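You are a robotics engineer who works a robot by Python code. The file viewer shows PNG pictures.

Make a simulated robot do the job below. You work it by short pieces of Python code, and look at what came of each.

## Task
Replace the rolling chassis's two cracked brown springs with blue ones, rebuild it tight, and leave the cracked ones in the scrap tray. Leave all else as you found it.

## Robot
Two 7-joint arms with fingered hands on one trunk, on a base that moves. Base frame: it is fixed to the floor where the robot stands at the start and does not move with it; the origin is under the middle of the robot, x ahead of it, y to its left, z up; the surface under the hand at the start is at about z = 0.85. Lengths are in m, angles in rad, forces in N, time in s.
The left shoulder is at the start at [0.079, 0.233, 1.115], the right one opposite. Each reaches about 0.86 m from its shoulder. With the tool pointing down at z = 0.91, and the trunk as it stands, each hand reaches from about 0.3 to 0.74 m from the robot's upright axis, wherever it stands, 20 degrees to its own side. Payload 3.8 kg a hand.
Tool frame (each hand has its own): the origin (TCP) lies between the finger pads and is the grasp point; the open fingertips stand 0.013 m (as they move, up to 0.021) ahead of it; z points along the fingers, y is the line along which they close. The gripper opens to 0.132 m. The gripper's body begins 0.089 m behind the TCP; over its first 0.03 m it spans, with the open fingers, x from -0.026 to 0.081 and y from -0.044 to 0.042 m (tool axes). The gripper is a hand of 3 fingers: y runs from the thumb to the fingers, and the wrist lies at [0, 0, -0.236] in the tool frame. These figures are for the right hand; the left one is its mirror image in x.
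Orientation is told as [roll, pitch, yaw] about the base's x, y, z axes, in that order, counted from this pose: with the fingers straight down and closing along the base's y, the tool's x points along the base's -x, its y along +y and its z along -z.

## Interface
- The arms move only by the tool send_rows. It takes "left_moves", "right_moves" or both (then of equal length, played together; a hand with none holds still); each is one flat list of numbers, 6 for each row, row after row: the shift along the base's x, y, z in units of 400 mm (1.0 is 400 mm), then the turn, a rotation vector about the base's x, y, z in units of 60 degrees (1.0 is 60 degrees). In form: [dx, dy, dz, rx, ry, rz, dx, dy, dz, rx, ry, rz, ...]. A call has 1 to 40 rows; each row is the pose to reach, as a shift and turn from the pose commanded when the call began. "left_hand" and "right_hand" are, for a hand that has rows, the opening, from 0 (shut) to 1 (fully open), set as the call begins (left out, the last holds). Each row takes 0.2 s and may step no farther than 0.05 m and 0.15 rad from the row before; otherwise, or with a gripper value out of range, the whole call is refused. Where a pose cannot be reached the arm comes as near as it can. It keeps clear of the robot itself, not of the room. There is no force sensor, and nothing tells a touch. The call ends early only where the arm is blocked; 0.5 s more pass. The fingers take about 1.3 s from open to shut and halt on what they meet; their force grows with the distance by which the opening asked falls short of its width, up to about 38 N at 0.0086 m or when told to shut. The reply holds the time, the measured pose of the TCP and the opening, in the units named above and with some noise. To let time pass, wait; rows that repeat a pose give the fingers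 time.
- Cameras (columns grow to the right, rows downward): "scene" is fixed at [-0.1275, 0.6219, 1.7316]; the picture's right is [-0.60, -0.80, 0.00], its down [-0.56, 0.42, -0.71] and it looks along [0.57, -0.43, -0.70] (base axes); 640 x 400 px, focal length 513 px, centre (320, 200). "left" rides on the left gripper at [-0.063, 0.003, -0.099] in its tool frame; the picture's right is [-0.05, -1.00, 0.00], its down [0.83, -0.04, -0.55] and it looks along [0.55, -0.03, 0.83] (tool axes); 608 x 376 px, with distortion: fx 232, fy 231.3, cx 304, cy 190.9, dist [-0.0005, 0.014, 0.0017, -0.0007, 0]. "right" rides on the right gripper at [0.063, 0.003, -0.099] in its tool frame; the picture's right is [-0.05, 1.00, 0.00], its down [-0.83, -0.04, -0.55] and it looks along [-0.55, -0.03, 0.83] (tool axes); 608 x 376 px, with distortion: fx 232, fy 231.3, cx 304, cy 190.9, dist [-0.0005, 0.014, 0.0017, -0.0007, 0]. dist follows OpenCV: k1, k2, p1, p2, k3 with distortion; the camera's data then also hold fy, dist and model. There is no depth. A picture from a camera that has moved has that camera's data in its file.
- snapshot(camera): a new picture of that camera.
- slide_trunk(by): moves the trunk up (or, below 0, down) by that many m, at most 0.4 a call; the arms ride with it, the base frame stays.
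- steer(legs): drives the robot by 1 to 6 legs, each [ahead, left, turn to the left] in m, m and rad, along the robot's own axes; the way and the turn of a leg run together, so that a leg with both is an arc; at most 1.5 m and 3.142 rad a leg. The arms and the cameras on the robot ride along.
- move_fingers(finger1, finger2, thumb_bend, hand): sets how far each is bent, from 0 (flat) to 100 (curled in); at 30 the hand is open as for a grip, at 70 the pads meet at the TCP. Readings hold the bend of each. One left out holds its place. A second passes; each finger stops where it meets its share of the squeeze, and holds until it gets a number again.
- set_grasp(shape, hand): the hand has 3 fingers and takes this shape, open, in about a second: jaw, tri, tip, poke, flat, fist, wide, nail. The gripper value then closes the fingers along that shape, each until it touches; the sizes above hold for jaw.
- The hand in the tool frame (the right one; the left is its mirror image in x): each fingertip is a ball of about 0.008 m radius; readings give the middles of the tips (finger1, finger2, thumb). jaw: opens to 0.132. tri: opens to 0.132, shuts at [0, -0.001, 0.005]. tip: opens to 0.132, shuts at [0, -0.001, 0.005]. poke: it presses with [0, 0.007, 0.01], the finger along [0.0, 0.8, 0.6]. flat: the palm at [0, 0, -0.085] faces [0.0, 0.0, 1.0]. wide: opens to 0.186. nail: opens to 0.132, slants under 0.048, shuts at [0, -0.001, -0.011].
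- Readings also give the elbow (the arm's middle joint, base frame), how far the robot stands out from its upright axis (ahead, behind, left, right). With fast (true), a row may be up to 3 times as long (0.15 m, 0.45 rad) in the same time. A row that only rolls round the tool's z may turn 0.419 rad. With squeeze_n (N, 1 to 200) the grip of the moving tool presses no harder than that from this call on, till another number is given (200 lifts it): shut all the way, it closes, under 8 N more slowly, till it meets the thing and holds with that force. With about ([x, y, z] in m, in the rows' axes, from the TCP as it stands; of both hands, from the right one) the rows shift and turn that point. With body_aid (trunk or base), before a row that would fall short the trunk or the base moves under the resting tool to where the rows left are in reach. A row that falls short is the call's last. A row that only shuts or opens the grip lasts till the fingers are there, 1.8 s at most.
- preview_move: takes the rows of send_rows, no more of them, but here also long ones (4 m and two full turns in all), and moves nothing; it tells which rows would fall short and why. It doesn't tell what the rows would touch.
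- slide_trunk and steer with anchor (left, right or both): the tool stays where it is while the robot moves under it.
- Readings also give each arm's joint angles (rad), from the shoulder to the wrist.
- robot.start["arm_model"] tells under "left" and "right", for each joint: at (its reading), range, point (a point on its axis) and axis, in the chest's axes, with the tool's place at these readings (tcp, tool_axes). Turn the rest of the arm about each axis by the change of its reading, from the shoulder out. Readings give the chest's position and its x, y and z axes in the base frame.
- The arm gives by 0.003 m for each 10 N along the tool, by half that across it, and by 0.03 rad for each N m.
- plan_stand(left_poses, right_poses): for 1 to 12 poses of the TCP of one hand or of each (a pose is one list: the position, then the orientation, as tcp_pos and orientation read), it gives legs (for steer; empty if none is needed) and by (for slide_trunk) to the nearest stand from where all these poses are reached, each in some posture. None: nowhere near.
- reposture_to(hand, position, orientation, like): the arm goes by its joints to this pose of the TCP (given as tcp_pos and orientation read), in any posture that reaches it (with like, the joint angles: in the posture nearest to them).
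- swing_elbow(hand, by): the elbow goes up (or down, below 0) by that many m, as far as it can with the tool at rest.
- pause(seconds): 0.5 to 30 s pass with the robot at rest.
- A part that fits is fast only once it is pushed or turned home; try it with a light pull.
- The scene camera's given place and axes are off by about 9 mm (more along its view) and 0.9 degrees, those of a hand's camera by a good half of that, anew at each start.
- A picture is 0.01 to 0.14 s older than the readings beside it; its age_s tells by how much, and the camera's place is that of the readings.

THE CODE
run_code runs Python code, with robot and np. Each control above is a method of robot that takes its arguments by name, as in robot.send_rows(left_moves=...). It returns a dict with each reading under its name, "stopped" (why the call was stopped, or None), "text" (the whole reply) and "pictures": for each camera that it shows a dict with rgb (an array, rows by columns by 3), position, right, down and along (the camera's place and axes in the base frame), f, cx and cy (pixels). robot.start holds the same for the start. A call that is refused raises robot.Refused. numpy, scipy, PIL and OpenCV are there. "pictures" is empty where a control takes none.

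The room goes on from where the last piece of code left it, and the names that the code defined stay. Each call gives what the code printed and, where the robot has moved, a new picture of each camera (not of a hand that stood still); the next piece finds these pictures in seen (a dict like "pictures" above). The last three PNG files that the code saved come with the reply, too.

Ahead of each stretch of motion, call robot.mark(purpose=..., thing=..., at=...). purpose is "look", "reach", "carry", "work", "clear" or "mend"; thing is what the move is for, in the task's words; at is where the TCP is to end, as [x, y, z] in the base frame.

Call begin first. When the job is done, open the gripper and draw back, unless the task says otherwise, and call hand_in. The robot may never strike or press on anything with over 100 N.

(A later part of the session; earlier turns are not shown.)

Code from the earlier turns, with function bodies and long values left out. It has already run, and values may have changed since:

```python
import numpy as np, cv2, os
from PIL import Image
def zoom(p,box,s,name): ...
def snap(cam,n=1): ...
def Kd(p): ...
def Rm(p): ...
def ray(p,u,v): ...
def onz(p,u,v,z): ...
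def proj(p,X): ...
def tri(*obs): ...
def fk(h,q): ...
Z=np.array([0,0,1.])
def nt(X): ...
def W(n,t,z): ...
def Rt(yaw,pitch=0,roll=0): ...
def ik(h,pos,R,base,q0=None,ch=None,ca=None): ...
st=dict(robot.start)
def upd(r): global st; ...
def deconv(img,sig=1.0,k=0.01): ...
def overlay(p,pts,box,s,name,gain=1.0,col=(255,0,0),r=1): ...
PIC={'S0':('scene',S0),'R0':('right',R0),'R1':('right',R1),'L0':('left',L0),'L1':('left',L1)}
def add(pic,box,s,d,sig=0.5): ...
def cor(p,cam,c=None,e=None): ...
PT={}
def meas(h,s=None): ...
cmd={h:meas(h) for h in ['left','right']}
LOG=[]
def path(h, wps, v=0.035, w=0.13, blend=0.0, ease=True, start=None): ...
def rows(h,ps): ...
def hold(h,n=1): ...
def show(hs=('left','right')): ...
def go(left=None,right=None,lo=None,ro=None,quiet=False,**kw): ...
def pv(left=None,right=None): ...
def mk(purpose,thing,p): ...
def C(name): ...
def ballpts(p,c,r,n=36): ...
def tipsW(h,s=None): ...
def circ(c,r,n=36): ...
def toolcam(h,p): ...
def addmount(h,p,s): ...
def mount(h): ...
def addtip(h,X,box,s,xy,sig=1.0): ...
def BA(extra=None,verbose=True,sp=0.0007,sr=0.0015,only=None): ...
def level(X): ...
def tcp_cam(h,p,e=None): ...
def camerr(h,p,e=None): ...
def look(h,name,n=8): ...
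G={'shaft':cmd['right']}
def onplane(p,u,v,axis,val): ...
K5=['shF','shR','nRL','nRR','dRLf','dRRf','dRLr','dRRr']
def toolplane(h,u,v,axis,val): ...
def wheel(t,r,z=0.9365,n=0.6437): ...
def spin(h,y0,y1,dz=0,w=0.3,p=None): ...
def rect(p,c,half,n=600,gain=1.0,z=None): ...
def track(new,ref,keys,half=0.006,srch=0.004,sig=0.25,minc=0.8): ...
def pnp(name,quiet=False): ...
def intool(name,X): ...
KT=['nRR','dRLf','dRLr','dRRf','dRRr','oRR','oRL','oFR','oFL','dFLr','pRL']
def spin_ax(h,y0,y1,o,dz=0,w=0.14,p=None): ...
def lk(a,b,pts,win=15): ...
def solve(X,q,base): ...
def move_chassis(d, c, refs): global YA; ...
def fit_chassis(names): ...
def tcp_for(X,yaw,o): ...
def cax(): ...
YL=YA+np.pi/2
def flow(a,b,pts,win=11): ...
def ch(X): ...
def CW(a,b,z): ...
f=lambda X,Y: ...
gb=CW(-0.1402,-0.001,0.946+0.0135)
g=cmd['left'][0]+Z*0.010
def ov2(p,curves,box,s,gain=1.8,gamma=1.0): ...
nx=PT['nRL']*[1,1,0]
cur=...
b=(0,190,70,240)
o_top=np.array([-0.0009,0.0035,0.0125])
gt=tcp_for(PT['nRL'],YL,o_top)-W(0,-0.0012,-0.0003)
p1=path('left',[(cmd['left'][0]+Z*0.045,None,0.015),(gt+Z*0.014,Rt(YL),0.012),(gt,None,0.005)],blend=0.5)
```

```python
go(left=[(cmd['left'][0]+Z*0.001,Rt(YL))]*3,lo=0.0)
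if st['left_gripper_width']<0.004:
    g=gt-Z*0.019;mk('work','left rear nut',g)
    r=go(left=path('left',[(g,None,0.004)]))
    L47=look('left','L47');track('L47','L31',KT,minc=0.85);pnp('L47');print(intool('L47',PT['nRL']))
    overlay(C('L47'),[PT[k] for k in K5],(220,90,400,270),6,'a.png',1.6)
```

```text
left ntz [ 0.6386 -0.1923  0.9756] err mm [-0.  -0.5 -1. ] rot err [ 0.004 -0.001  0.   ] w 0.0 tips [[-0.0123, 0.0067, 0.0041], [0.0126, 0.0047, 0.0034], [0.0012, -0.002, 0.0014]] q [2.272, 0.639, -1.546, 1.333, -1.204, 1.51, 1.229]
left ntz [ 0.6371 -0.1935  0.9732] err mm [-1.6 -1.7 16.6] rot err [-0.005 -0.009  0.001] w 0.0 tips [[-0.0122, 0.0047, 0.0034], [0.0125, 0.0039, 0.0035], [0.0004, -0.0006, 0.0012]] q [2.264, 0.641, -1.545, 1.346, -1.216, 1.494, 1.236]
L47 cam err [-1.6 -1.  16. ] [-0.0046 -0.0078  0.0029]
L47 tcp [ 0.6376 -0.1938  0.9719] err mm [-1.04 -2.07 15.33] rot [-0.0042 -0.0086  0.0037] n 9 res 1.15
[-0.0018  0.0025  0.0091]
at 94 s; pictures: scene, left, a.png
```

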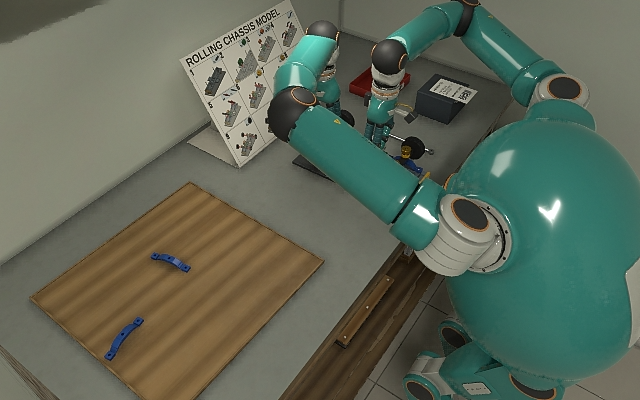

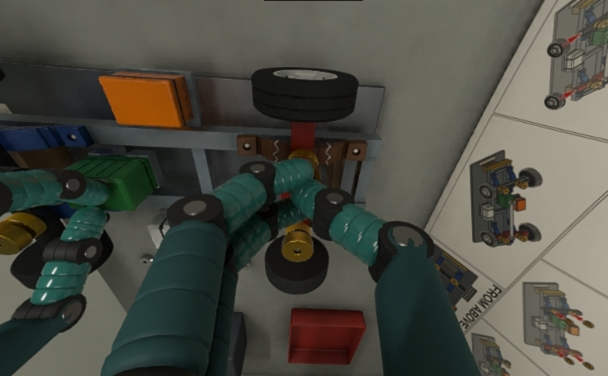

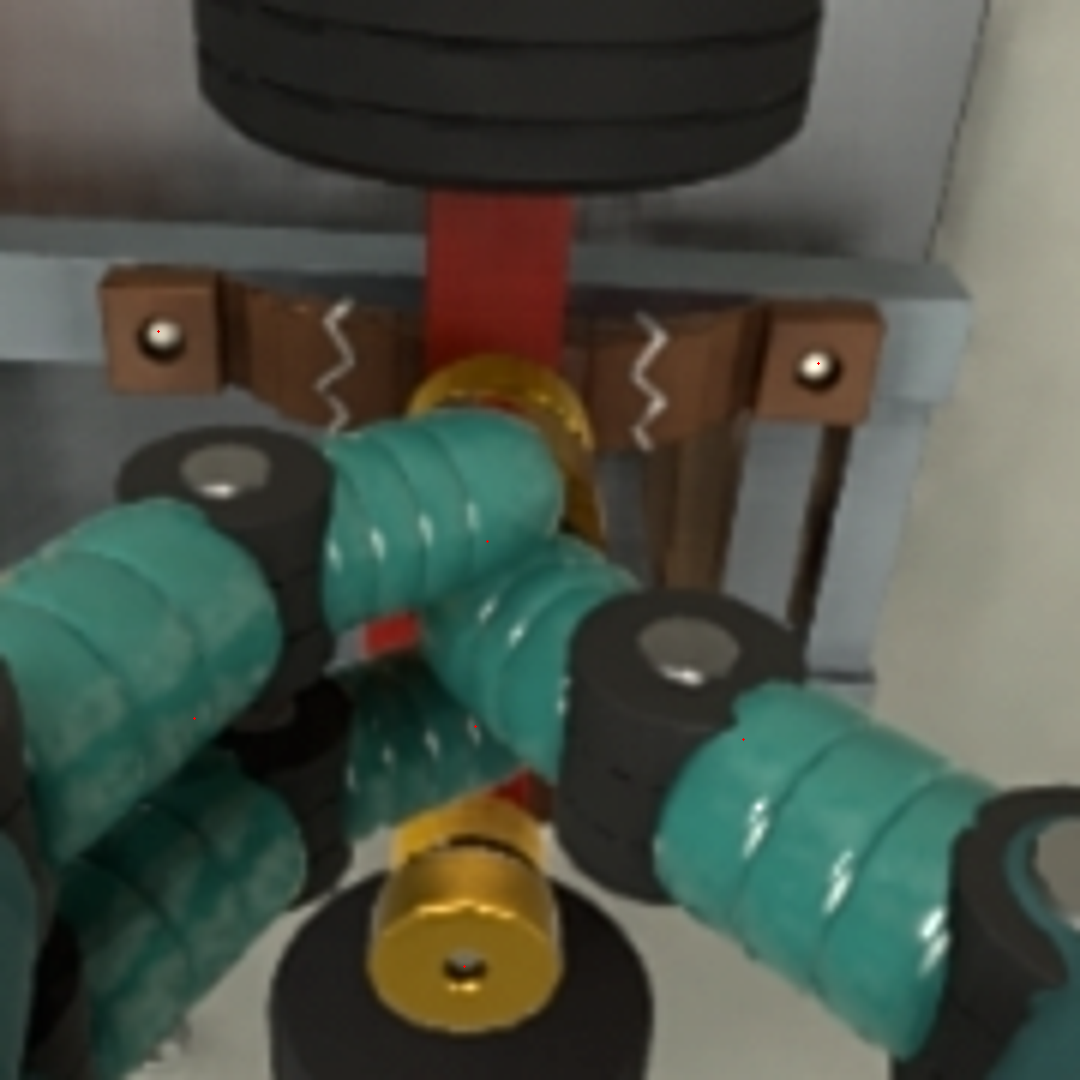

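```python
go(left=spin_ax('left',YL,YL+np.pi/4,[0.0,0.003],w=0.1))
L48=look('left','L48');print(st['left_bend'])
g=cmd['left'][0]+Z*0.028;mk('clear','left rear nut',g)
go(left=path('left',[(g,None,0.008)]));go(left=hold('left',1),lo=0.22,quiet=True)
L49=look('left','L49');print(track('L49','L31',KT,minc=0.8));pnp('L49');print(intool('L49',PT['nRL']))
overlay(C('L48'),[PT[k] for k in K5],(220,90,400,270),6,'a.png',1.6)
Image.fromarray(np.hstack([rect(C(k),PT['nRL'],0.013,500,2.0) for k in ('L31','L46','L49')])).save('b.png')
```

```text
left ntz [ 0.6371 -0.1937  0.9734] err mm [-0.6 -4.1 16.8] rot err [-0.01  -0.005 -0.007] w 0.0 tips [[-0.0119, 0.004, 0.0032], [0.0118, 0.0054, 0.0028], [0.0002, -0.0005, 0.0014]] q [2.309, 0.642, -1.63, 1.344, -1.147, 1.436, 1.99]
L48 cam err [ 1.1 -4.2 15.6] [-0.0118 -0.0043 -0.0045]
[72.0, 72.0, 72.0]
left ntz [ 0.6383 -0.1912  0.9828] err mm [ 0.6 -1.5 -1.8] rot err [ 0.002  0.002 -0.001] w 0.0 tips [[-0.0122, 0.005, 0.0038], [0.0115, 0.0052, 0.0046], [-0.0002, -0.0005, 0.002]] q [2.327, 0.642, -1.623, 1.326, -1.131, 1.471, 1.981]
L49 cam err [ 0.  -1.5 -2. ] [-0.0005  0.0044  0.0004]
{'nRR': 0.21, 'dRLf': 0.97, 'dRLr': 0.95, 'dRRf': 0.79, 'dRRr': 0.9, 'oRR': 0.88, 'pRL': 0.38}
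L49 tcp [ 0.6389 -0.1915  0.9825] err mm [ 1.21 -1.83 -2.07] rot [-0.0008  0.0036 -0.0013] n 4 res 0.54
[-0.0023  0.003   0.0197]
at 99 s; pictures: scene, left, a.png, b.png
```

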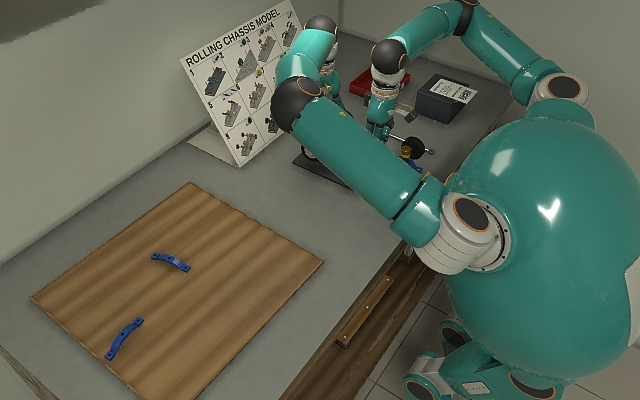

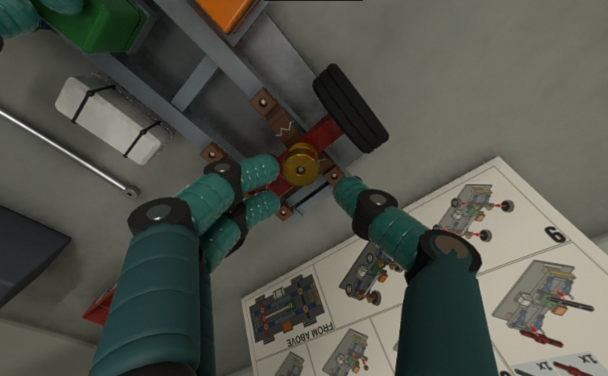

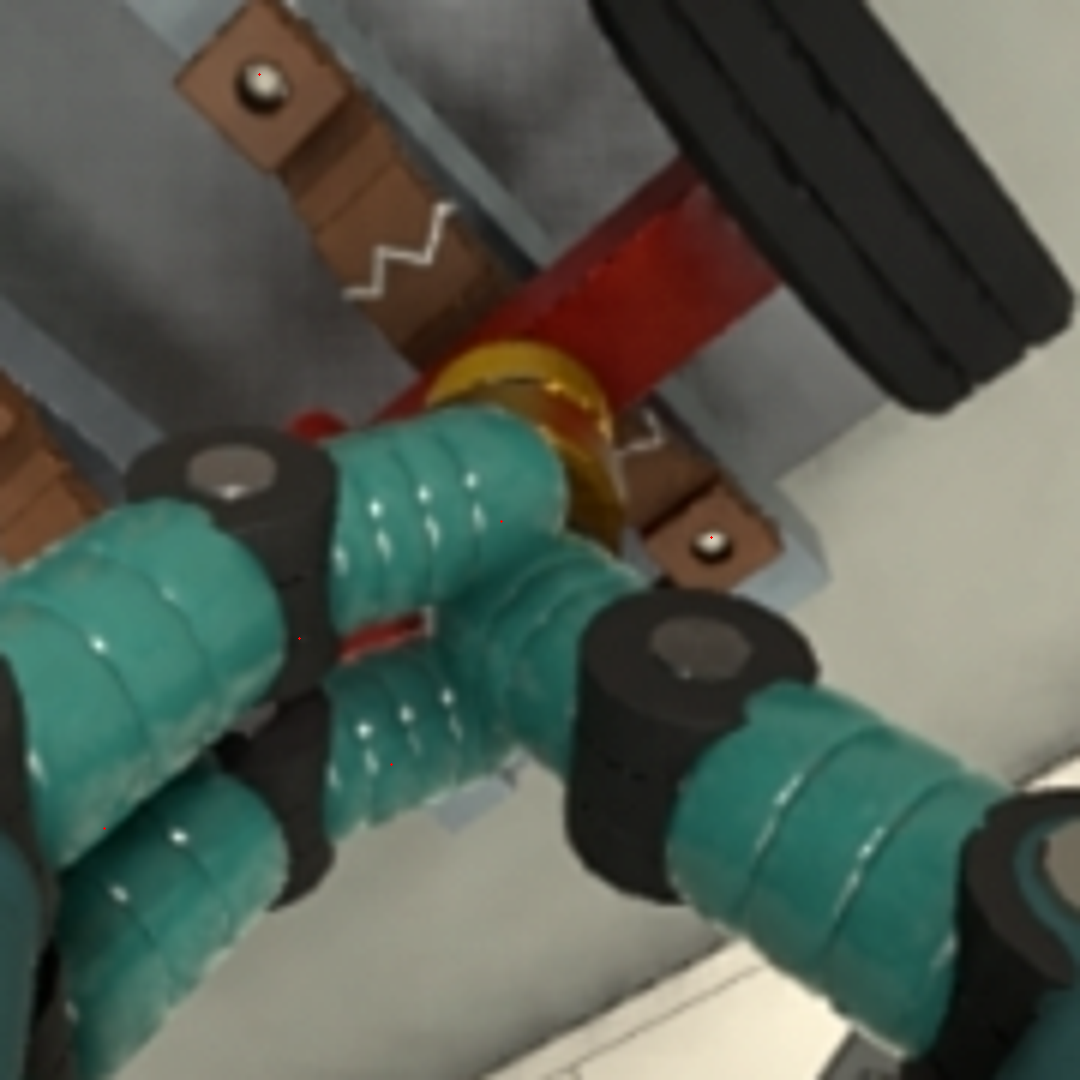

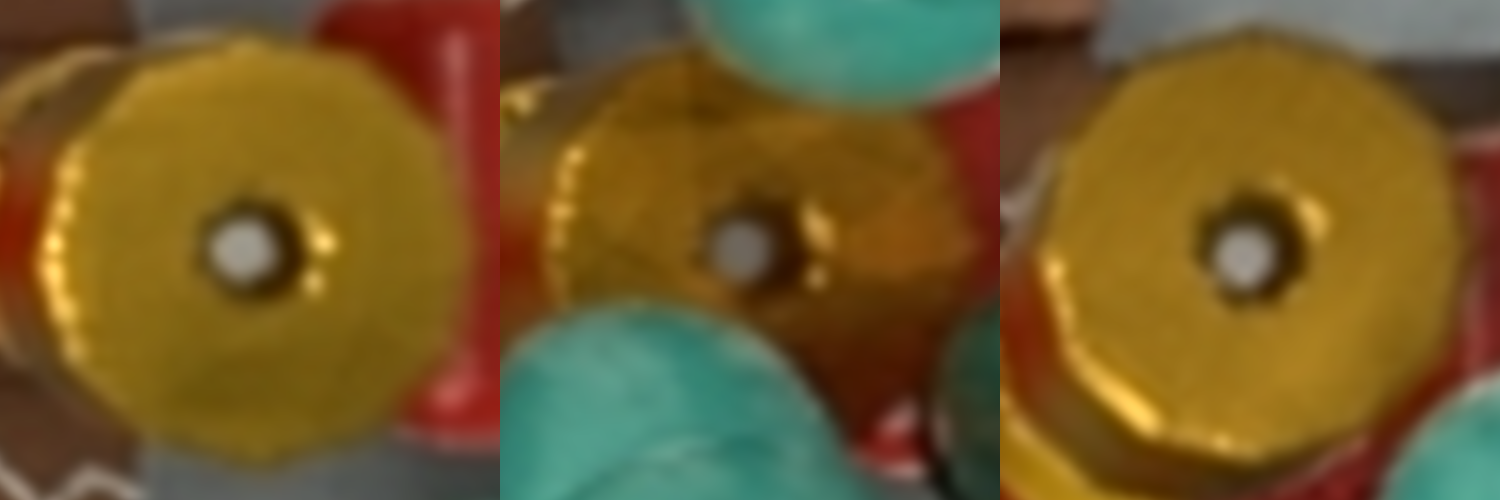

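```python
gl=tcp_for(PT['nRL'],YL,[-0.0011,0.0025,-0.0088])-W(0,-0.0014,-0.0006)
mk('mend','left rear nut',gl)
go(left=path('left',[(gl+W(0,0,0.022),Rt(YL)),(gl,Rt(YL),0.006)],v=0.012,blend=0.4),lo=0.235)
L50=look('left','L50');track('L50','L21',KT,minc=0.88);pnp('L50');o=intool('L50',PT['nRL']);print('   nut in tool',o)
d=Rt(YL)@(o-np.array([-0.0011,0.0025,-0.0088]));print(nt(d))
gl=cmd['left'][0]+d
go([(gl,Rt(YL))]*5,path('right',[(gb-Z*0.014,None,0.003)]),lo=0.04,squeeze_n=200)
L51=look('left','L51');track('L51','L21',KT,minc=0.88);pnp('L51');o=intool('L51',PT['nRL']);print('   nut in tool',o)
overlay(C('L51'),[PT[k] for k in K5],(220,110,400,290),6,'a.png',1.4)
```

```text
left ntz [ 0.637  -0.1935  0.9539] err mm [-0.7 -1.7 -0.7] rot err [-0.003  0.001  0.004] w 0.0315 tips [[-0.012, 0.0228, 0.0044], [0.0118, 0.0231, 0.0051], [0.0003, -0.0237, 0.0044]] q [2.229, 0.634, -1.548, 1.358, -1.237, 1.473, 1.248]
L50 cam err [-0.1 -1.5 -0.9] [-0.0022  0.0005  0.0046]
L50 tcp [ 0.6372 -0.1936  0.9539] err mm [-0.42 -1.77 -0.67] rot [-0.0019  0.0016  0.005 ] n 9 res 4.07
   nut in tool [-0.0015  0.0021 -0.0089]
[0.0004 0.0004 0.0001]
left ntz [ 0.6376 -0.1917  0.9544] err mm [-0.4 -0.3 -0.3] rot err [-0.003  0.003  0.002] w 0.0141 tips [[-0.012, 0.0141, 0.0056], [0.0118, 0.0143, 0.0047], [0.0, -0.015, 0.0045]] q [2.227, 0.635, -1.548, 1.358, -1.237, 1.473, 1.243]
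right ntz [ 0.4948 -0.2258  0.9578] err mm [-1.1  1.5 12.3] rot err [ 0.013 -0.005  0.003] w 0.0048 tips [[0.0122, 0.0085, 0.0054], [-0.011, 0.0086, 0.0052], [-0.0001, -0.0128, 0.0049]] q [2.033, 0.923, -1.229, 2.072, 1.796, -1.587, -0.042]
L51 cam err [-0.1 -0.9 -1.4] [-0.0035  0.0019  0.0019]
L51 tcp [ 0.6374 -0.1925  0.9533] err mm [-0.62 -1.04 -1.38] rot [-0.0033  0.0029  0.0036] n 8 res 0.26
   nut in tool [-0.0003  0.0023 -0.0095]
at 103 s; pictures: scene, left, a.png
```

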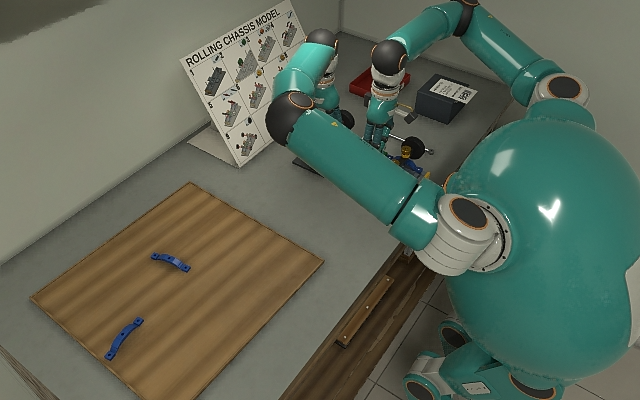

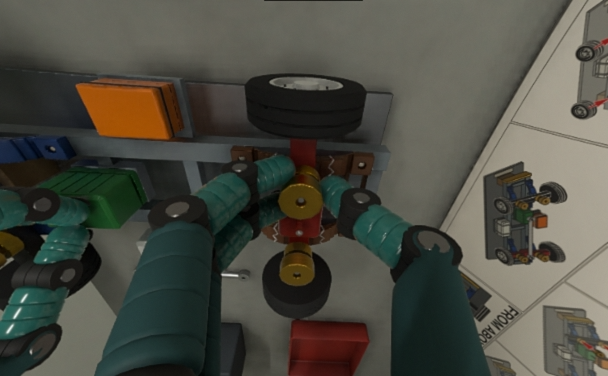

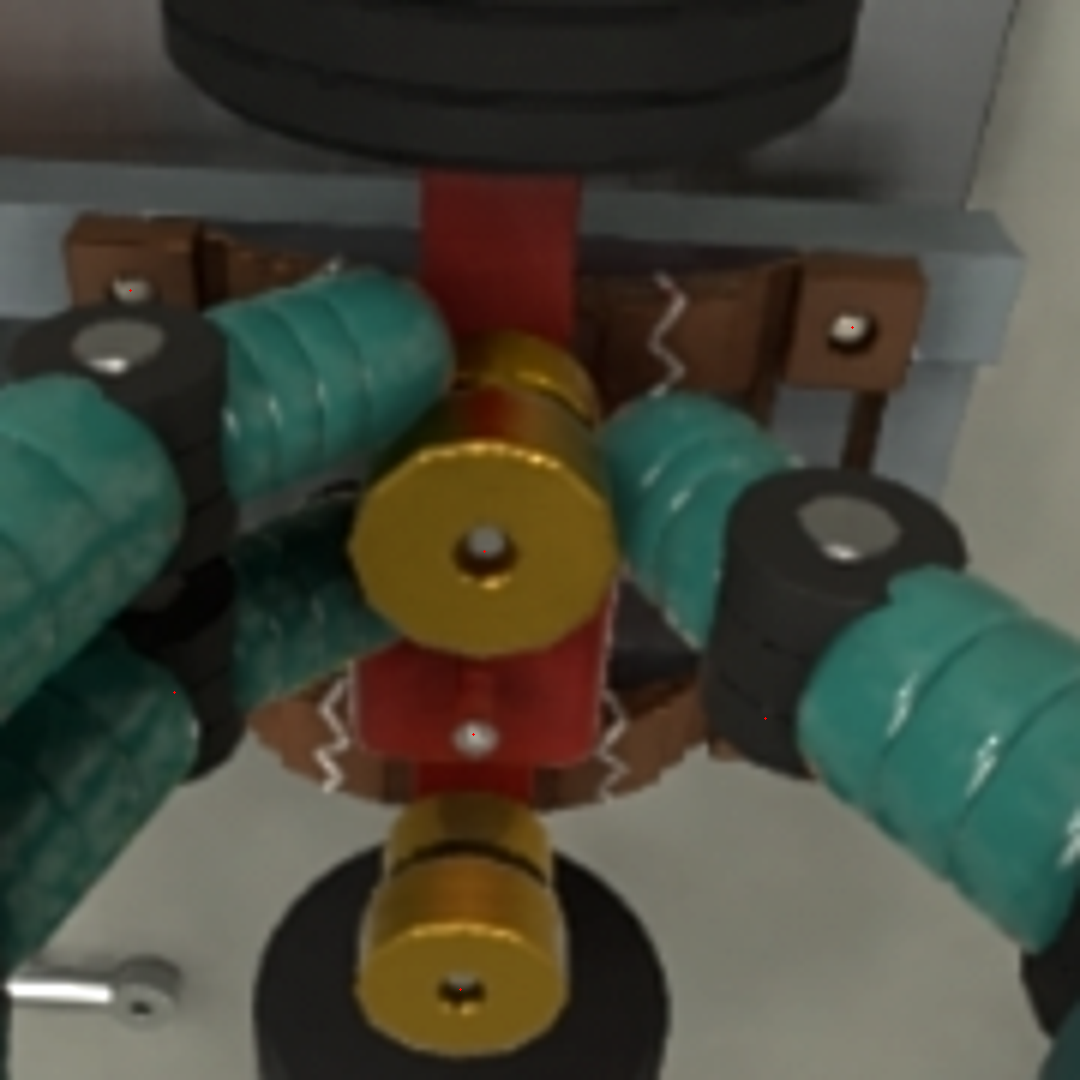

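```python
print(cmd)
print({k:v for k,v in st.items() if k not in ('text','pictures')})
p=snap('scene',2)
zoom(p,(200,80,520,330),3,'s.png')
```

```text
{'left': (array([0.6661, 0.0035, 0.9547]), array([[ 0.3232, -0.9463,  0.    ],
       [-0.9463, -0.3232,  0.    ],
       [ 0.    ,  0.    , -1.    ]])), 'right': (array([ 0.5407, -0.0725,  0.9455]), array([[-0.9463, -0.3232,  0.    ],
       [-0.3232,  0.9463,  0.    ],
       [ 0.    ,  0.    , -1.    ]]))}
{'stopped': None, 'time': 102.8, 'left_tcp_pos': [0.6658, 0.0031, 0.9544], 'left_orientation': [0.003, 0.003, 1.902], 'left_gripper_width': 0.0141, 'left_shape': 'jaw', 'left_bend': [67.0, 66.0, 66.0], 'left_fingertips': [[-0.012, 0.0141, 0.0056], [0.0118, 0.0143, 0.0047], [0.0, -0.015, 0.0045]], 'left_joint angles': [2.227, 0.635, -1.548, 1.358, -1.237, 1.473, 1.243], 'left_elbow': [0.4651, 0.2237, 1.2089], 'right_tcp_pos': [0.5392, -0.0713, 0.9578], 'right_orientation': [0.013, -0.005, 0.332], 'right_gripper_width': 0.0048, 'right_shape': 'jaw', 'right_bend': [70.0, 69.0, 69.0], 'right_fingertips': [[0.0122, 0.0085, 0.0054], [-0.011, 0.0086, 0.0052], [-0.0001, -0.0128, 0.0049]], 'right_joint angles': [2.033, 0.923, -1.229, 2.072, 1.796, -1.587, -0.042], 'right_elbow': [0.5968, -0.3706, 1.1793], 'trunk travel left (down, up)': [-0.4, 0.082], 'robot x, y, heading': [0.1512, -0.1162, 0.253], 'stands out': [0.591, 0.28, 0.321, 0.411], 'chest position': [0.1784, -0.1109, 1.1046], 'chest axes': [[0.8893, 0.2268, -0.3971], [-0.2472, 0.969, -0.0004], [0.3847, 0.0986, 0.9178]], 'arm_model': {'left': {'at': [2.24798, 1.24826, -1.26973, 1.4563, -1.22522, 1.92318, -0.7854], 'range': [[-1.15192, 2.96706], [-0.40143, 2.56563], [-2.56563, 2.56563], [0.03491, 2.51327], [-2.86234, 2.86234], [-2.00713, 2.00713], [-3.00197, 3.00197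]], 'point': [[0.02, 0.1739, 0.0], [0.0359, 0.2331, 0.0317], [0.0798, 0.2977, 0.0887], [0.1948, 0.4265, 0.237], [0.2513, 0.3856, 0.3083], [0.346, 0.2514, 0.4266], [0.3682, 0.2514, 0.3763]], 'axis': [[0.0, -0.9553, -0.2955], [-0.6266, -0.2303, 0.7445], [-0.4544, -0.6682, -0.5891], [0.7862, 0.0102, -0.6179], [-0.4681, 0.6627, -0.5846], [0.646, 0.708, 0.2854], [-0.4044, 0.0002, 0.9146]], 'slides': [False, False, False, False, False, False, False], 'tcp': [0.4416, 0.2514, 0.2104], 'tool_axes': [[-0.9146, -0.0013, -0.4044], [-0.0011, 1.0, -0.0007], [0.4044, -0.0002, -0.9146]]}, 'right': {'at': [1.89421, 1.28317, -0.85748, 1.96035, 1.92457, -1.92772, -0.35814], 'range': [[-1.15192, 2.96706], [-0.40143, 2.56563], [-2.56563, 2.56563], [0.03491, 2.51327], [-2.86234, 2.86234], [-2.00713, 2.00713], [-3.00197, 3.00197]], 'point': [[0.02, -0.1739, 0.0], [0.0393, -0.235, 0.0257], [0.0902, -0.3068, 0.0657], [0.2203, -0.4555, 0.1788], [0.2543, -0.3851, 0.2407], [0.2867, -0.2077, 0.3324], [0.3089, -0.2076, 0.282]], 'axis': [[0.0, -0.9553, 0.2955], [0.3178, -0.2802, -0.9058], [0.5256, -0.7431, 0.4143], [-0.7567, -0.1858, 0.6268], [0.1601, 0.8769, 0.4532], [0.8567, -0.3515, 0.3774], [0.4034, 0.0008, -0.915]], 'slides': [False, False, False, False, False, False, False], 'tcp': [0.382, -0.2075, 0.1161], 'tool_axes': [[-0.915, 0.001, -0.4034], [0.0005, 1.0, 0.0011], [0.4034, 0.0008, -0.915]]}}, 'stopped in leg 1': "the robot was blocked (the scanner: something stands in the base's way); the commanded pose is now the measured one", "left joints allow a turn about the tool's z of": [4.189, -2.269], "right joints allow a turn about the tool's z of": [3.142, -2.967]}
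at 103 s; pictures: s.png
```

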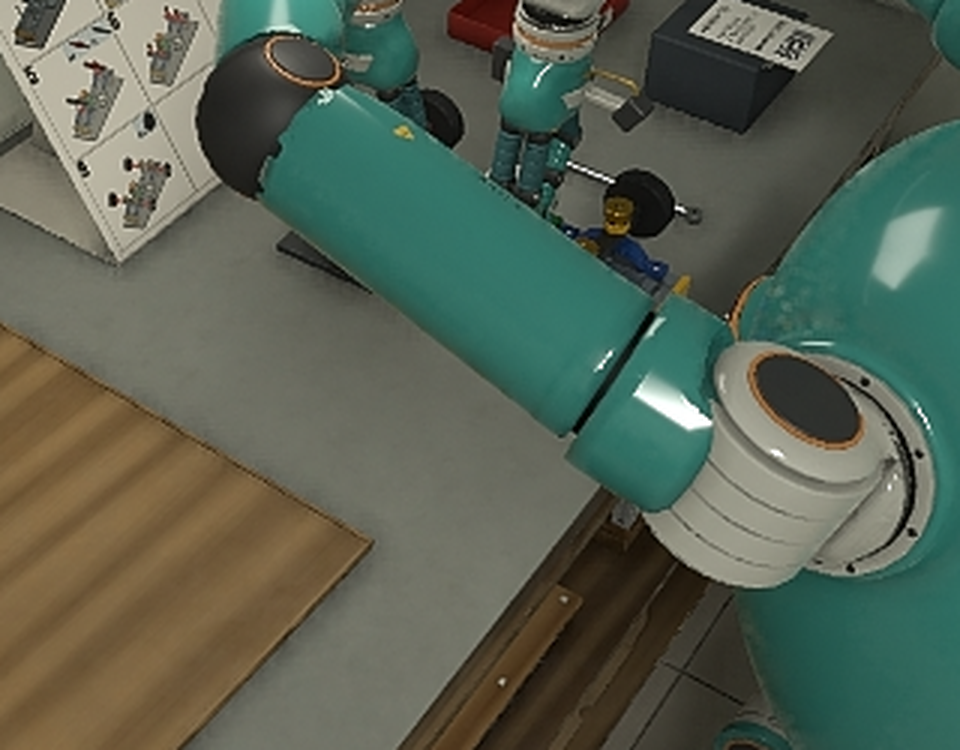

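```python
pl=snap('left',6); pr=snap('right',6)
zoom(pl,(0,0,608,376),2,'l.png'); zoom(pr,(0,0,608,376),2,'r.png')
zoom(pl,(224,100,384,260),6,'l2.png')
```

```text
at 103 s; pictures: l.png, r.png, l2.png
```

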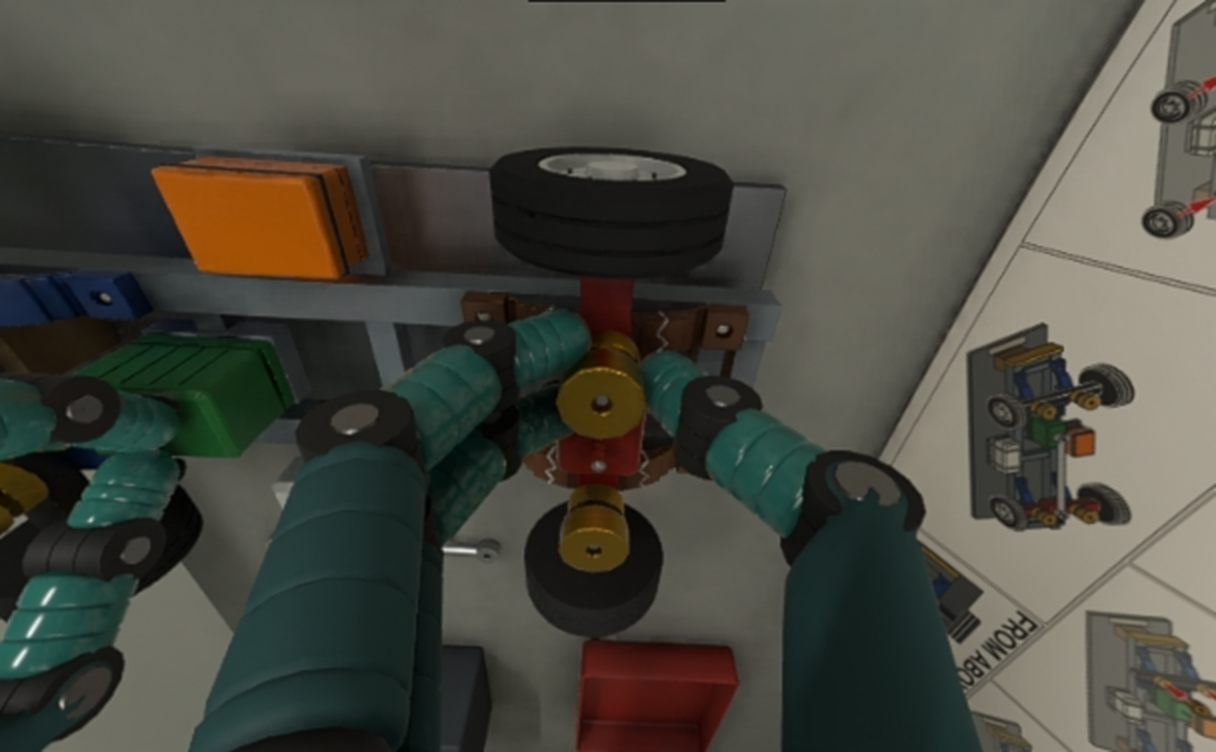

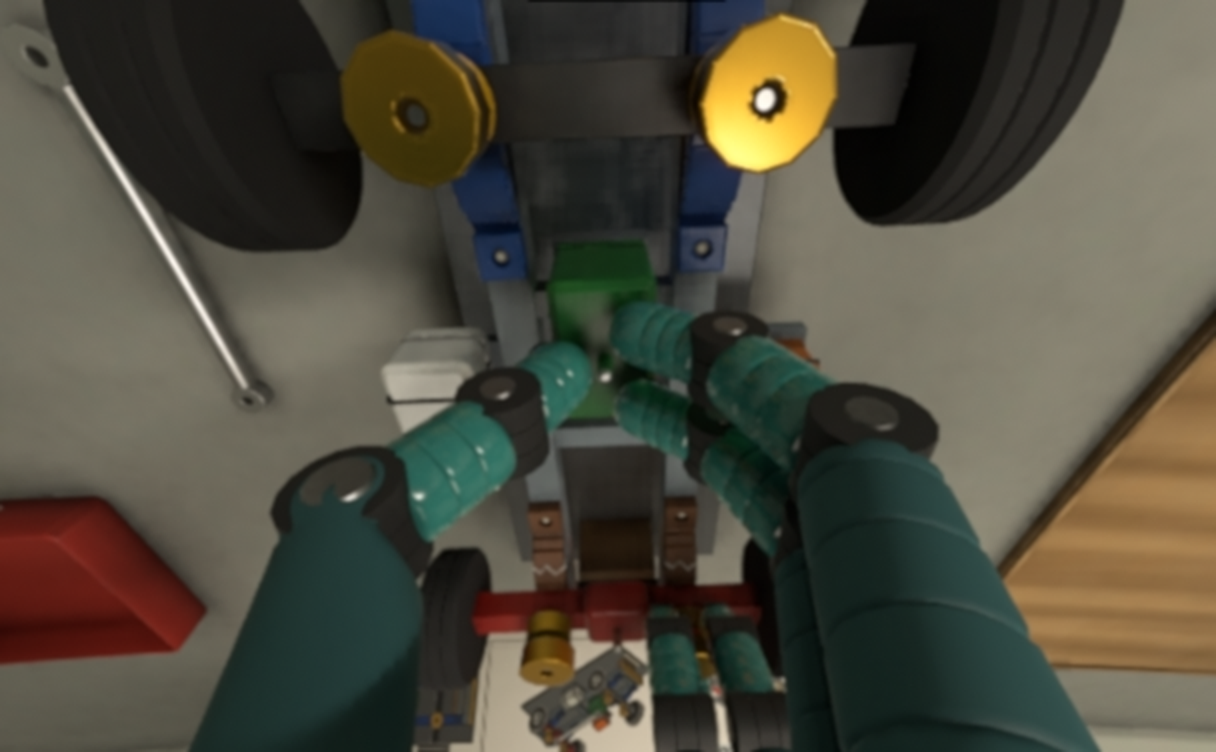

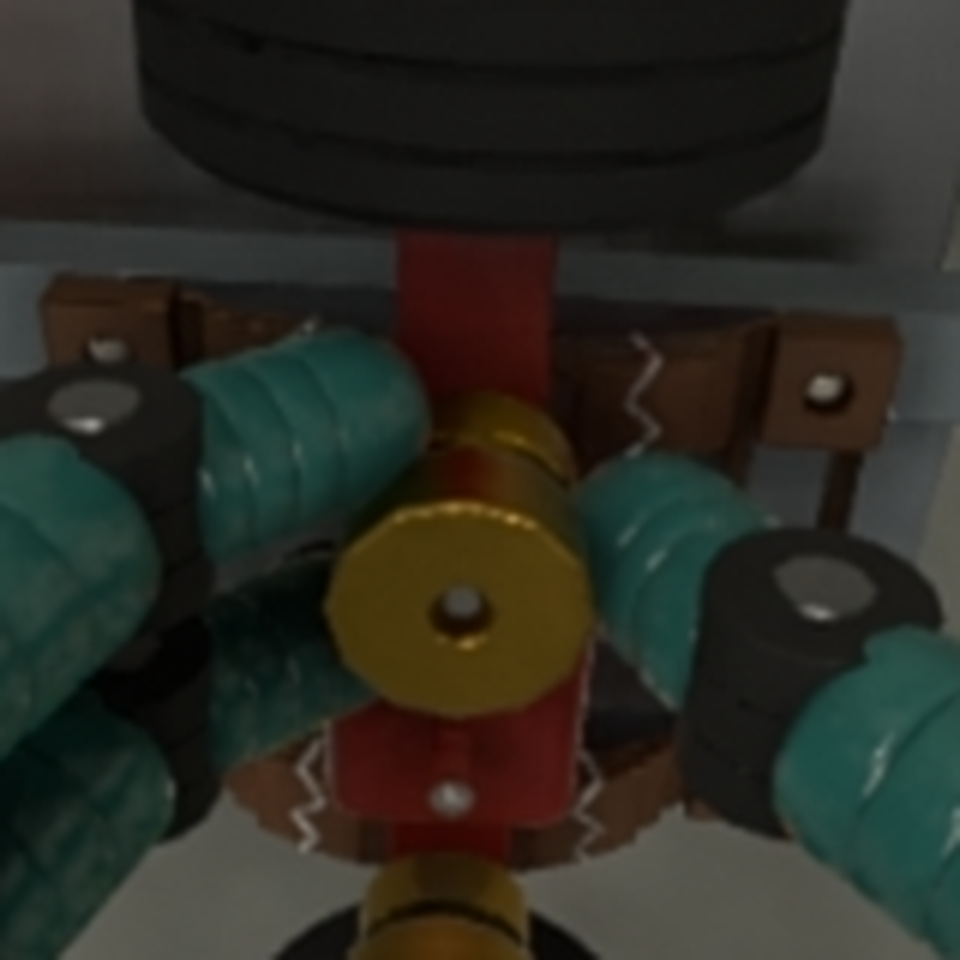

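```python
for i,e in enumerate(LOG):
    c=e[0]; r=e[1]
    R=c['left'][1]; yaw=np.degrees(np.arctan2(-R[1,0],-R[0,0]))
    try:
        print(i,r.get('time'),'cz %.4f yaw %.1f'%(c['left'][0][2],yaw),'dp',np.round((np.array(r['left_tcp_pos'])-c['left'][0])*1e3,1),'ori',np.round(np.degrees(r['left_orientation']),1),r['left_gripper_width'],r['left_bend'], [t[1] for t in r['left_fingertips']], e[2:] if len(e)>2 else '')
    except Exception as ex: print(i,ex,type(r),str(e[1:])[:200])
```

```text
0 9.5 cz 1.0300 yaw 107.2 dp [-0.7 -1.6  0.2] ori [  0.2  -0.3 107.3] 0.0513 [54.0, 54.0, 55.0] [0.0339, 0.0342, -0.035] 
1 10.8 cz 1.0300 yaw 107.2 dp [-0.7 -1.6  0.4] ori [  0.1  -0.2 107.1] 0.0513 [54.0, 54.0, 55.0] [0.0339, 0.0342, -0.035] 
2 12.1 cz 1.0300 yaw 107.2 dp [-0.7 -1.6  0.3] ori [  0.1  -0.2 107.1] 0.0513 [54.0, 54.0, 55.0] [0.0339, 0.0342, -0.035] 
3 14.1 cz 1.0300 yaw 107.2 dp [-0.7 -1.6  0.3] ori [  0.1  -0.2 107.1] 0.0513 [54.0, 54.0, 55.0] [0.0339, 0.0342, -0.035] 
4 17.0 cz 1.0050 yaw 107.6 dp [ 0.3 -1.1 -0.1] ori [ -0.1  -0.1 107.6] 0.0513 [54.0, 54.0, 55.0] [0.0339, 0.0342, -0.035] 
5 17.5 cz 1.0050 yaw 107.6 dp [ 0.4 -0.9  0. ] ori [ -0.1  -0.1 107.6] 0.0513 [54.0, 54.0, 55.0] [0.0339, 0.0342, -0.035] 
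6 20.0 cz 0.9637 yaw 107.6 dp [ 0.4 -1.2 -1.7] ori [ -0.1  -0.1 107.6] 0.0513 [54.0, 54.0, 55.0] [0.0339, 0.0342, -0.035] 
7 21.9 cz 0.9637 yaw 107.6 dp [ 0.2 -1.1 -1.7] ori [ -0.1  -0.1 107.6] 0.0135 [66.0, 65.0, 66.0] [0.0141, 0.017, -0.016] 
8 23.2 cz 0.9707 yaw 107.6 dp [-0.3 -0.4  0.5] ori [ -0.1   0.1 107.6] 0.0126 [68.0, 68.0, 67.0] [0.0117, 0.0122, -0.0091] 
9 24.4 cz 0.9642 yaw 107.6 dp [ 1.3  0.9 -0.4] ori [ -0.1  -0.1 107.6] 0.0335 [60.0, 60.0, 60.0] [0.0254, 0.0234, -0.0262] 
10 25.7 cz 0.9642 yaw 107.6 dp [ 1.   0.7 -0.3] ori [ -0.1  -0.1 107.6] 0.0143 [66.0, 65.0, 65.0] [0.0138, 0.0168, -0.0181] 
11 28.0 cz 0.9642 yaw -162.4 dp [-4.7  0.5 -1.3] ori [  -0.2   -0.6 -162.5] 0.0111 [75.0, 63.0, 67.0] [-0.0023, 0.0194, -0.0121] 
12 30.2 cz 0.9782 yaw -162.4 dp [ 0.4 -2.1  0.5] ori [   0.1   -0.1 -162.5] 0.0264 [62.0, 62.0, 62.0] [0.0225, 0.0211, -0.0232] 
13 33.6 cz 0.9597 yaw 107.6 dp [ 1.4 -0.8 -0.1] ori [  0.2  -0.1 107.6] 0.0301 [61.0, 61.0, 61.0] [0.023, 0.023, -0.0254] 
14 34.8 cz 0.9597 yaw 107.6 dp [ 0.9  0.3 -0.8] ori [  0.2  -0.2 107.7] 0.0119 [69.0, 65.0, 66.0] [0.0106, 0.017, -0.0135] 
15 35.9 cz 0.9707 yaw 107.6 dp [ 2.6 -2.5 -0.2] ori [  0.    0.2 107.7] 0.0084 [78.0, 68.0, 68.0] [-0.0072, 0.0128, -0.0067] 
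16 38.3 cz 0.9577 yaw 107.6 dp [-0.6 -0.3 -0.5] ori [  0.2  -0.1 107.7] 0.0308 [60.0, 60.0, 61.0] [0.0235, 0.024, -0.0251] 
17 39.7 cz 0.9572 yaw 107.6 dp [ 1.2  0.4 -0.8] ori [  0.2   0.  107.9] 0.0149 [68.0, 66.0, 66.0] [0.0129, 0.0155, -0.0149] 
18 40.4 cz 0.9622 yaw 107.6 dp [-0.4 -1.1 -4.8] ori [  0.4  -0.4 107.8] 0.0149 [67.0, 66.0, 66.0] [0.0129, 0.0154, -0.0149] 
19 41.2 cz 0.9662 yaw 107.6 dp [ 0.4 -1.1 -5.2] ori [  0.3  -0.2 107.8] 0.0145 [67.0, 66.0, 66.0] [0.0129, 0.0154, -0.0138] 
20 41.9 cz 0.9607 yaw 107.6 dp [ 0.6  1.2 -1.6] ori [  0.2  -0.1 107.9] 0.0145 [68.0, 66.0, 66.0] [0.0129, 0.0154, -0.0138] 
21 43.0 cz 0.9607 yaw 122.5 dp [-0.2  2.5  0.6] ori [  0.1  -0.2 121.8] 0.0145 [69.0, 65.0, 66.0] [0.0114, 0.0156, -0.0128] 
22 44.8 cz 0.9530 yaw 107.6 dp [ 0.6 -0.1  0.4] ori [ -0.1   0.1 107.6] 0.0251 [65.0, 62.0, 63.0] [0.0172, 0.0209, -0.019] 
23 46.1 cz 0.9515 yaw 107.6 dp [ 1.7  1.  -0. ] ori [  0.1   0.1 107.8] 0.0156 [68.0, 67.0, 67.0] [0.0121, 0.0155, -0.0109] 
24 46.8 cz 0.9595 yaw 107.6 dp [ 0.8  1.9 -8.3] ori [  0.5  -0.1 107.8] 0.0149 [68.0, 66.0, 67.0] [0.0123, 0.0152, -0.0109] 
25 47.6 cz 0.9635 yaw 107.6 dp [  2.2   1.9 -10.2] ori [  0.5  -0.3 107.9] 0.014 [68.0, 66.0, 67.0] [0.0123, 0.0152, -0.0109] 
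26 48.3 cz 0.9525 yaw 107.6 dp [ 1.7  2.6 -3.4] ori [  0.3  -0.1 107.8] 0.0142 [68.0, 67.0, 67.0] [0.0123, 0.0143, -0.0109] 
27 50.5 cz 0.9612 yaw 107.6 dp [ 0.2 -2.3  1. ] ori [  0.    0.  107.7] 0.0276 [62.0, 62.0, 61.0] [0.022, 0.0209, -0.0228] 
28 52.0 cz 0.9612 yaw 107.6 dp [ 1.1 -1.1 -1.9] ori [  0.1   0.1 107.7] 0.0152 [67.0, 67.0, 66.0] [0.014, 0.014, -0.0145] 
29 53.3 cz 0.9612 yaw 92.7 dp [ 0.7 -2.5 -1.1] ori [ 0.2  0.2 93.3] 0.0147 [66.0, 69.0, 65.0] [0.0157, 0.0111, -0.0145] 
30 55.5 cz 0.9523 yaw 107.6 dp [ 1.3 -0.4 -0.3] ori [  0.1  -0.2 107.3] 0.0277 [62.0, 61.0, 62.0] [0.0217, 0.0222, -0.0234] 
31 56.6 cz 0.9523 yaw 107.6 dp [ 0.   2.4 -1.3] ori [  0.3  -0.3 107.5] 0.0185 [69.0, 68.0, 66.0] [0.0121, 0.0137, -0.0116] 
32 58.5 cz 0.9678 yaw 107.6 dp [4.8 1.1 0.6] ori [ -0.3  -0.5 107.4] 0.0066 [80.0, 63.0, 71.0] [-0.0104, 0.0187, -0.0017] 
33 60.2 cz 0.9978 yaw 107.6 dp [-0.7 -0.6 -0.1] ori [ -0.1  -0.2 107.4] 0.0402 [58.0, 58.0, 58.0] [0.0281, 0.0274, -0.029] 
34 61.8 cz 0.9526 yaw 109.6 dp [-0.  -1.1 -0.9] ori [  0.1  -0.2 109.4] 0.0304 [61.0, 61.0, 61.0] [0.0226, 0.0233, -0.0235] 
35 64.3 cz 0.9646 yaw 109.6 dp [ 1.7  0.9 -6.1] ori [  0.   -0.2 109.5] 0.0075 [70.0, 64.0, 69.0] [0.0072, 0.0157, -0.0118] 
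36 64.8 cz 0.9596 yaw 109.6 dp [ 1.4  1.7 -2.4] ori [ -0.6  -0.2 109.7] 0.0052 [72.0, 63.0, 69.0] [0.0044, 0.0157, -0.0105] 
37 66.2 cz 0.9748 yaw 109.6 dp [-0.1 -0.9 -1.1] ori [ -0.2  -0.2 109.3] 0.033 [59.0, 59.0, 60.0] [0.0257, 0.0257, -0.026] 
38 67.9 cz 0.9950 yaw 109.6 dp [ 0.6 -1.  -1.6] ori [ -0.1  -0.3 109.3] 0.0797 [46.0, 46.0, 47.0] [0.0466, 0.0476, -0.0491] 
39 69.6 cz 0.9423 yaw 108.9 dp [-0.8 -0.3 -0.6] ori [  0.   -0.2 109. ] 0.0797 [46.0, 46.0, 47.0] [0.0466, 0.0476, -0.0491] 
40 71.6 cz 0.9423 yaw 108.9 dp [-1.2  0.3 -0.5] ori [  0.1  -0.2 108.9] 0.0514 [55.0, 54.0, 54.0] [0.0346, 0.0341, -0.0343] 
41 72.5 cz 0.9423 yaw 108.9 dp [ 1.1 -1.2 -0.9] ori [  0.1  -0.1 108.7] 0.0512 [55.0, 54.0, 55.0] [0.0335, 0.0351, -0.0327] 
42 73.4 cz 0.9423 yaw 108.9 dp [ 1.5 -1.7 -0.2] ori [  0.2  -0.1 108.3] 0.0475 [60.0, 53.0, 55.0] [0.025, 0.0357, -0.0322] 
43 74.3 cz 0.9423 yaw 108.9 dp [-0.1  2.  -0.2] ori [  0.1  -0.4 108.5] 0.0485 [59.0, 53.0, 55.0] [0.0258, 0.0372, -0.0322] 
44 76.8 cz 0.9423 yaw 108.9 dp [ 1.6 -1.1 -0.2] ori [  0.   -0.2 108.9] 0.0741 [47.0, 47.0, 47.0] [0.0445, 0.0459, -0.0461] 
45 80.3 cz 0.9423 yaw 108.9 dp [ 1.6 -1.1 -0.2] ori [  0.   -0.2 108.9] 0.0741 [47.0, 47.0, 47.0] [0.0445, 0.0459, -0.0461] 
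46 82.3 cz 0.9323 yaw 108.9 dp [ 1.1 -0.8 -0.3] ori [  0.   -0.2 108.9] 0.0741 [47.0, 47.0, 47.0] [0.0445, 0.0459, -0.0461] 
47 83.6 cz 0.9323 yaw 108.9 dp [ 0.1 -1.1 -0.2] ori [ -0.1  -0.2 109.2] 0.048 [54.0, 58.0, 55.0] [0.0355, 0.0285, -0.0317] 
48 84.9 cz 0.9423 yaw 108.9 dp [ 0.3 -0.8 -5.8] ori [ -0.1  -0.2 109.2] 0.0472 [53.0, 58.0, 56.0] [0.0358, 0.028, -0.0323] 
49 85.8 cz 0.9363 yaw 108.9 dp [ 2.8 -0.9  0.5] ori [ -0.2  -0.2 109. ] 0.0475 [53.0, 57.0, 56.0] [0.0358, 0.0292, -0.0323] 
50 89.0 cz 0.9808 yaw 108.9 dp [ 0.3 -0.9 -0.5] ori [ -0.1  -0.2 108.9] 0.0713 [48.0, 48.0, 48.0] [0.0441, 0.0438, -0.0445] 
51 91.2 cz 0.9756 yaw 108.9 dp [-0.1 -0.7 -0.2] ori [ -0.1  -0.2 108.9] 0.0108 [66.0, 66.0, 67.0] [0.0143, 0.0151, -0.0145] 
52 92.6 cz 0.9766 yaw 108.9 dp [ 0.1 -0.5 -1. ] ori [ -0.1  -0.2 108.9] 0.0 [71.0, 71.0, 70.0] [0.0067, 0.0047, -0.002] 
53 94.1 cz 0.9566 yaw 108.9 dp [-1.  -2.1 16.6] ori [ -0.5   0.3 108.9] 0.0 [72.0, 72.0, 72.0] [0.0047, 0.0039, -0.0006] 
54 96.2 cz 0.9566 yaw 153.9 dp [ 0.6 -4.1 16.8] ori [  0.2   0.6 153.4] 0.0 [72.0, 72.0, 72.0] [0.004, 0.0054, -0.0005] 
55 97.5 cz 0.9846 yaw 153.9 dp [ 1.  -1.3 -1.8] ori [  0.   -0.2 153.8] 0.0 [71.0, 71.0, 70.0] [0.005, 0.0052, -0.0005] 
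56 98.6 cz 0.9846 yaw 153.9 dp [ 0.4 -1.3 -1.5] ori [  0.   -0.1 153.8] 0.0304 [61.0, 61.0, 61.0] [0.0223, 0.0217, -0.0237] 
57 101.3 cz 0.9546 yaw 108.9 dp [-0.1 -1.8 -0.7] ori [  0.1   0.2 109.1] 0.0315 [61.0, 61.0, 60.0] [0.0228, 0.0231, -0.0237] 
58 102.8 cz 0.9547 yaw 108.9 dp [-0.3 -0.4 -0.3] ori [  0.2   0.2 109. ] 0.0141 [67.0, 66.0, 66.0] [0.0141, 0.0143, -0.015]
at 103 s; pictures: none, as the robot has not moved
```

```python
p0=cmd['left'][0].copy(); R0=cmd['left'][1].copy(); G['nutgrip']=p0.copy()
mk('work','left rear nut',p0+Z*0.009)
rows=[(p0+Z*d,R0) for d in (0.002,0.004,0.006,0.0075,0.009)]
import inspect
print(type(path('left',[(p0+Z*0.009,R0)],v=0.002)), len(path('left',[(p0+Z*0.009,R0)],v=0.002)))
r=go(left=path('left',[(p0+Z*0.009,R0)],v=0.002))
look('left','L52')
print(np.round((np.array(st['left_tcp_pos'])-cmd['left'][0])*1e3,1), st['left_fingertips'])
zoom(PIC['L52'],(224,100,384,260),5,'l2.png')
```

```text
<class 'list'> 5
Traceback (most recent call last):
  File "code63", line 6, in <module>
    r=go(left=path('left',[(p0+Z*0.009,R0)],v=0.002))
  File "code9", line 40, in go
    a={h+'_moves':rows(h,d[h][i:i+40]) for h in d}
                  ~~~~^^^^^^^^^^^^^^^^
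TypeError: 'list' object is not callable
at 103 s; pictures: none, as the robot has not moved
```

```python
import dis
from scipy.spatial.transform import Rotation as _Ro
def rows(h,L):
    p,R=cmd[h]; out=[]
    for q,Q in L:
        out+=list((np.array(q)-p)/0.4)+list(_Ro.from_matrix(Q@R.T).as_rotvec()/(np.pi/3))
    return [float(x) for x in out]
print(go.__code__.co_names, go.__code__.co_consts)
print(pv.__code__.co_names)
print(path('left',[(p0+Z*0.009,R0)],v=0.002))
print(np.round(rows('left',path('left',[(p0+Z*0.009,R0)],v=0.002)),4))
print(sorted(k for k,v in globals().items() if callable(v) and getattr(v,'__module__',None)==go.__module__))
```

```text
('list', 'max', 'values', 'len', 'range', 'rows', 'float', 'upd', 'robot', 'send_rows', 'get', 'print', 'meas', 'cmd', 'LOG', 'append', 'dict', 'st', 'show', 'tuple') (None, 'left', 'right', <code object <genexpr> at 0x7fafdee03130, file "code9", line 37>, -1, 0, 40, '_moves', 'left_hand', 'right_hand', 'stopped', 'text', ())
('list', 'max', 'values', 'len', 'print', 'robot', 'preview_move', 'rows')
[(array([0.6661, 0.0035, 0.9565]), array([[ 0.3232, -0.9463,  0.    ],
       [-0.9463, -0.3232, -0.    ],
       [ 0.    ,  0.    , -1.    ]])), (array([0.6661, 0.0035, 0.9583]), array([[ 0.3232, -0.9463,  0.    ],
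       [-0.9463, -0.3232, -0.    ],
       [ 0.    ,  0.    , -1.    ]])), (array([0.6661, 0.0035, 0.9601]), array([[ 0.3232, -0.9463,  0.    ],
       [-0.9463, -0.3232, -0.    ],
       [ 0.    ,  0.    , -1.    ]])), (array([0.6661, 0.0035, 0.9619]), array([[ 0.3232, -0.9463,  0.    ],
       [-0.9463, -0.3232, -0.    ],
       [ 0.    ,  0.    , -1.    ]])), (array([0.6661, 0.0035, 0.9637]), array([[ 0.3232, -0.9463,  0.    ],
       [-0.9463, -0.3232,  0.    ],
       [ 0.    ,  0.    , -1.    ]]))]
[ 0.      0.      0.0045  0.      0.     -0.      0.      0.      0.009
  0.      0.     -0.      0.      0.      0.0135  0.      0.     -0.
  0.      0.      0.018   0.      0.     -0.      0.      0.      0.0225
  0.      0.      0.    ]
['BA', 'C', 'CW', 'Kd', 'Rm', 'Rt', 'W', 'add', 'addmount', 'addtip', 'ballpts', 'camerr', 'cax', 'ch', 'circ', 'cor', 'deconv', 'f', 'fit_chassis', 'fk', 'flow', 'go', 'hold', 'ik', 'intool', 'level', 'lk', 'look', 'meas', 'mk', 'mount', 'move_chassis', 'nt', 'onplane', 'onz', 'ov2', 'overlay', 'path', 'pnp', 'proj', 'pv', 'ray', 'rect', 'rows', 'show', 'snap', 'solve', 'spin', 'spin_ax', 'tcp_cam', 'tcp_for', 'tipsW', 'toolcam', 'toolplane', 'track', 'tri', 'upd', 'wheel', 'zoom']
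at 103 s; pictures: none, as the robot has not moved
```

```python
mk('work','left rear nut',p0+Z*0.009)
r=go(left=path('left',[(p0+Z*0.009,R0)],v=0.002))
look('left','L52')
print(cmd['left'][0],np.round((np.array(st['left_tcp_pos'])-cmd['left'][0])*1e3,1), st['left_fingertips'])
zoom(PIC['L52'],(224,100,384,260),5,'l2.png')
```

```text
left ntz [ 0.6388 -0.1917  0.9606] err mm [ 0.7 -0.3 -3.1] rot err [-0.001  0.001  0.004] w 0.0122 tips [[-0.012, 0.0141, 0.0056], [0.0118, 0.0143, 0.0047], [-0.0003, -0.0141, 0.0041]] q [2.236, 0.637, -1.545, 1.353, -1.232, 1.484, 1.243]
L52 cam err [-0.   0.2 -4.3] [-0.0007 -0.0005  0.0047]
[0.6661 0.0035 0.9637] [ 0.8 -0.1 -3.1] [[-0.012, 0.0141, 0.0056], [0.0118, 0.0143, 0.0047], [-0.0003, -0.0141, 0.0041]]
Traceback (most recent call last):
  File "code65", line 5, in <module>
    zoom(PIC['L52'],(224,100,384,260),5,'l2.png')
    ~~~~^^^^^^^^^^^^^^^^^^^^^^^^^^^^^^^^^^^^^^^^^
  File "code1", line 9, in zoom
    im=Image.fromarray(p['rgb'] if isinstance(p,dict) else p).crop(box)
       ~~~~~~~~~~~~~~~^^^^^^^^^^^^^^^^^^^^^^^^^^^^^^^^^^^^^^^
AttributeError: 'tuple' object has no attribute '__array_interface__'
at 104 s; pictures: scene, left
```

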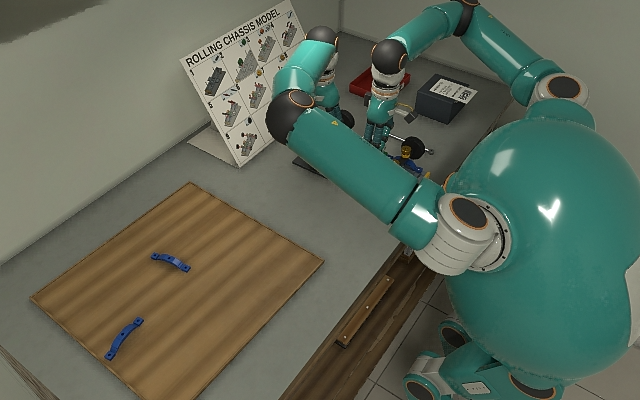

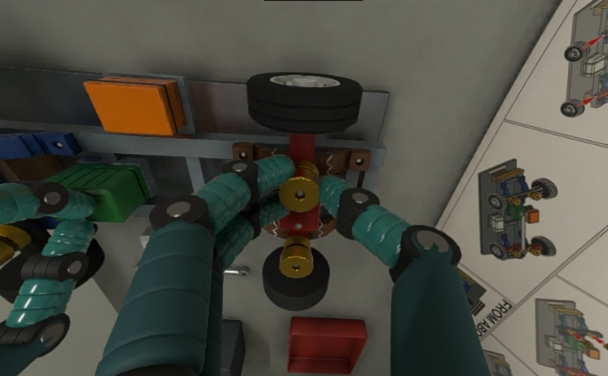

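```python
from PIL import Image
def pair(names,box,s,fn,gain=1.6):
    ims=[]
    for n_ in names:
        a=C(n_)['rgb'] if isinstance(n_,str) else n_['rgb']
        im=Image.fromarray(np.clip(np.asarray(a,float)*gain,0,255).astype(np.uint8)).crop(box)
        ims.append(im.resize((im.width*s,im.height*s),Image.BICUBIC))
    o=Image.new('RGB',(sum(i.width for i in ims),ims[0].height)); x=0
    for i in ims: o.paste(i,(x,0)); x+=i.width
    o.save(fn)
pair(['L51','L52'],(254,130,354,290),6,'a.png')
pr=snap('right',8); zoom(pr,(250,280,400,376),7,'r.png')
```

```text
at 104 s; pictures: a.png, r.png
```

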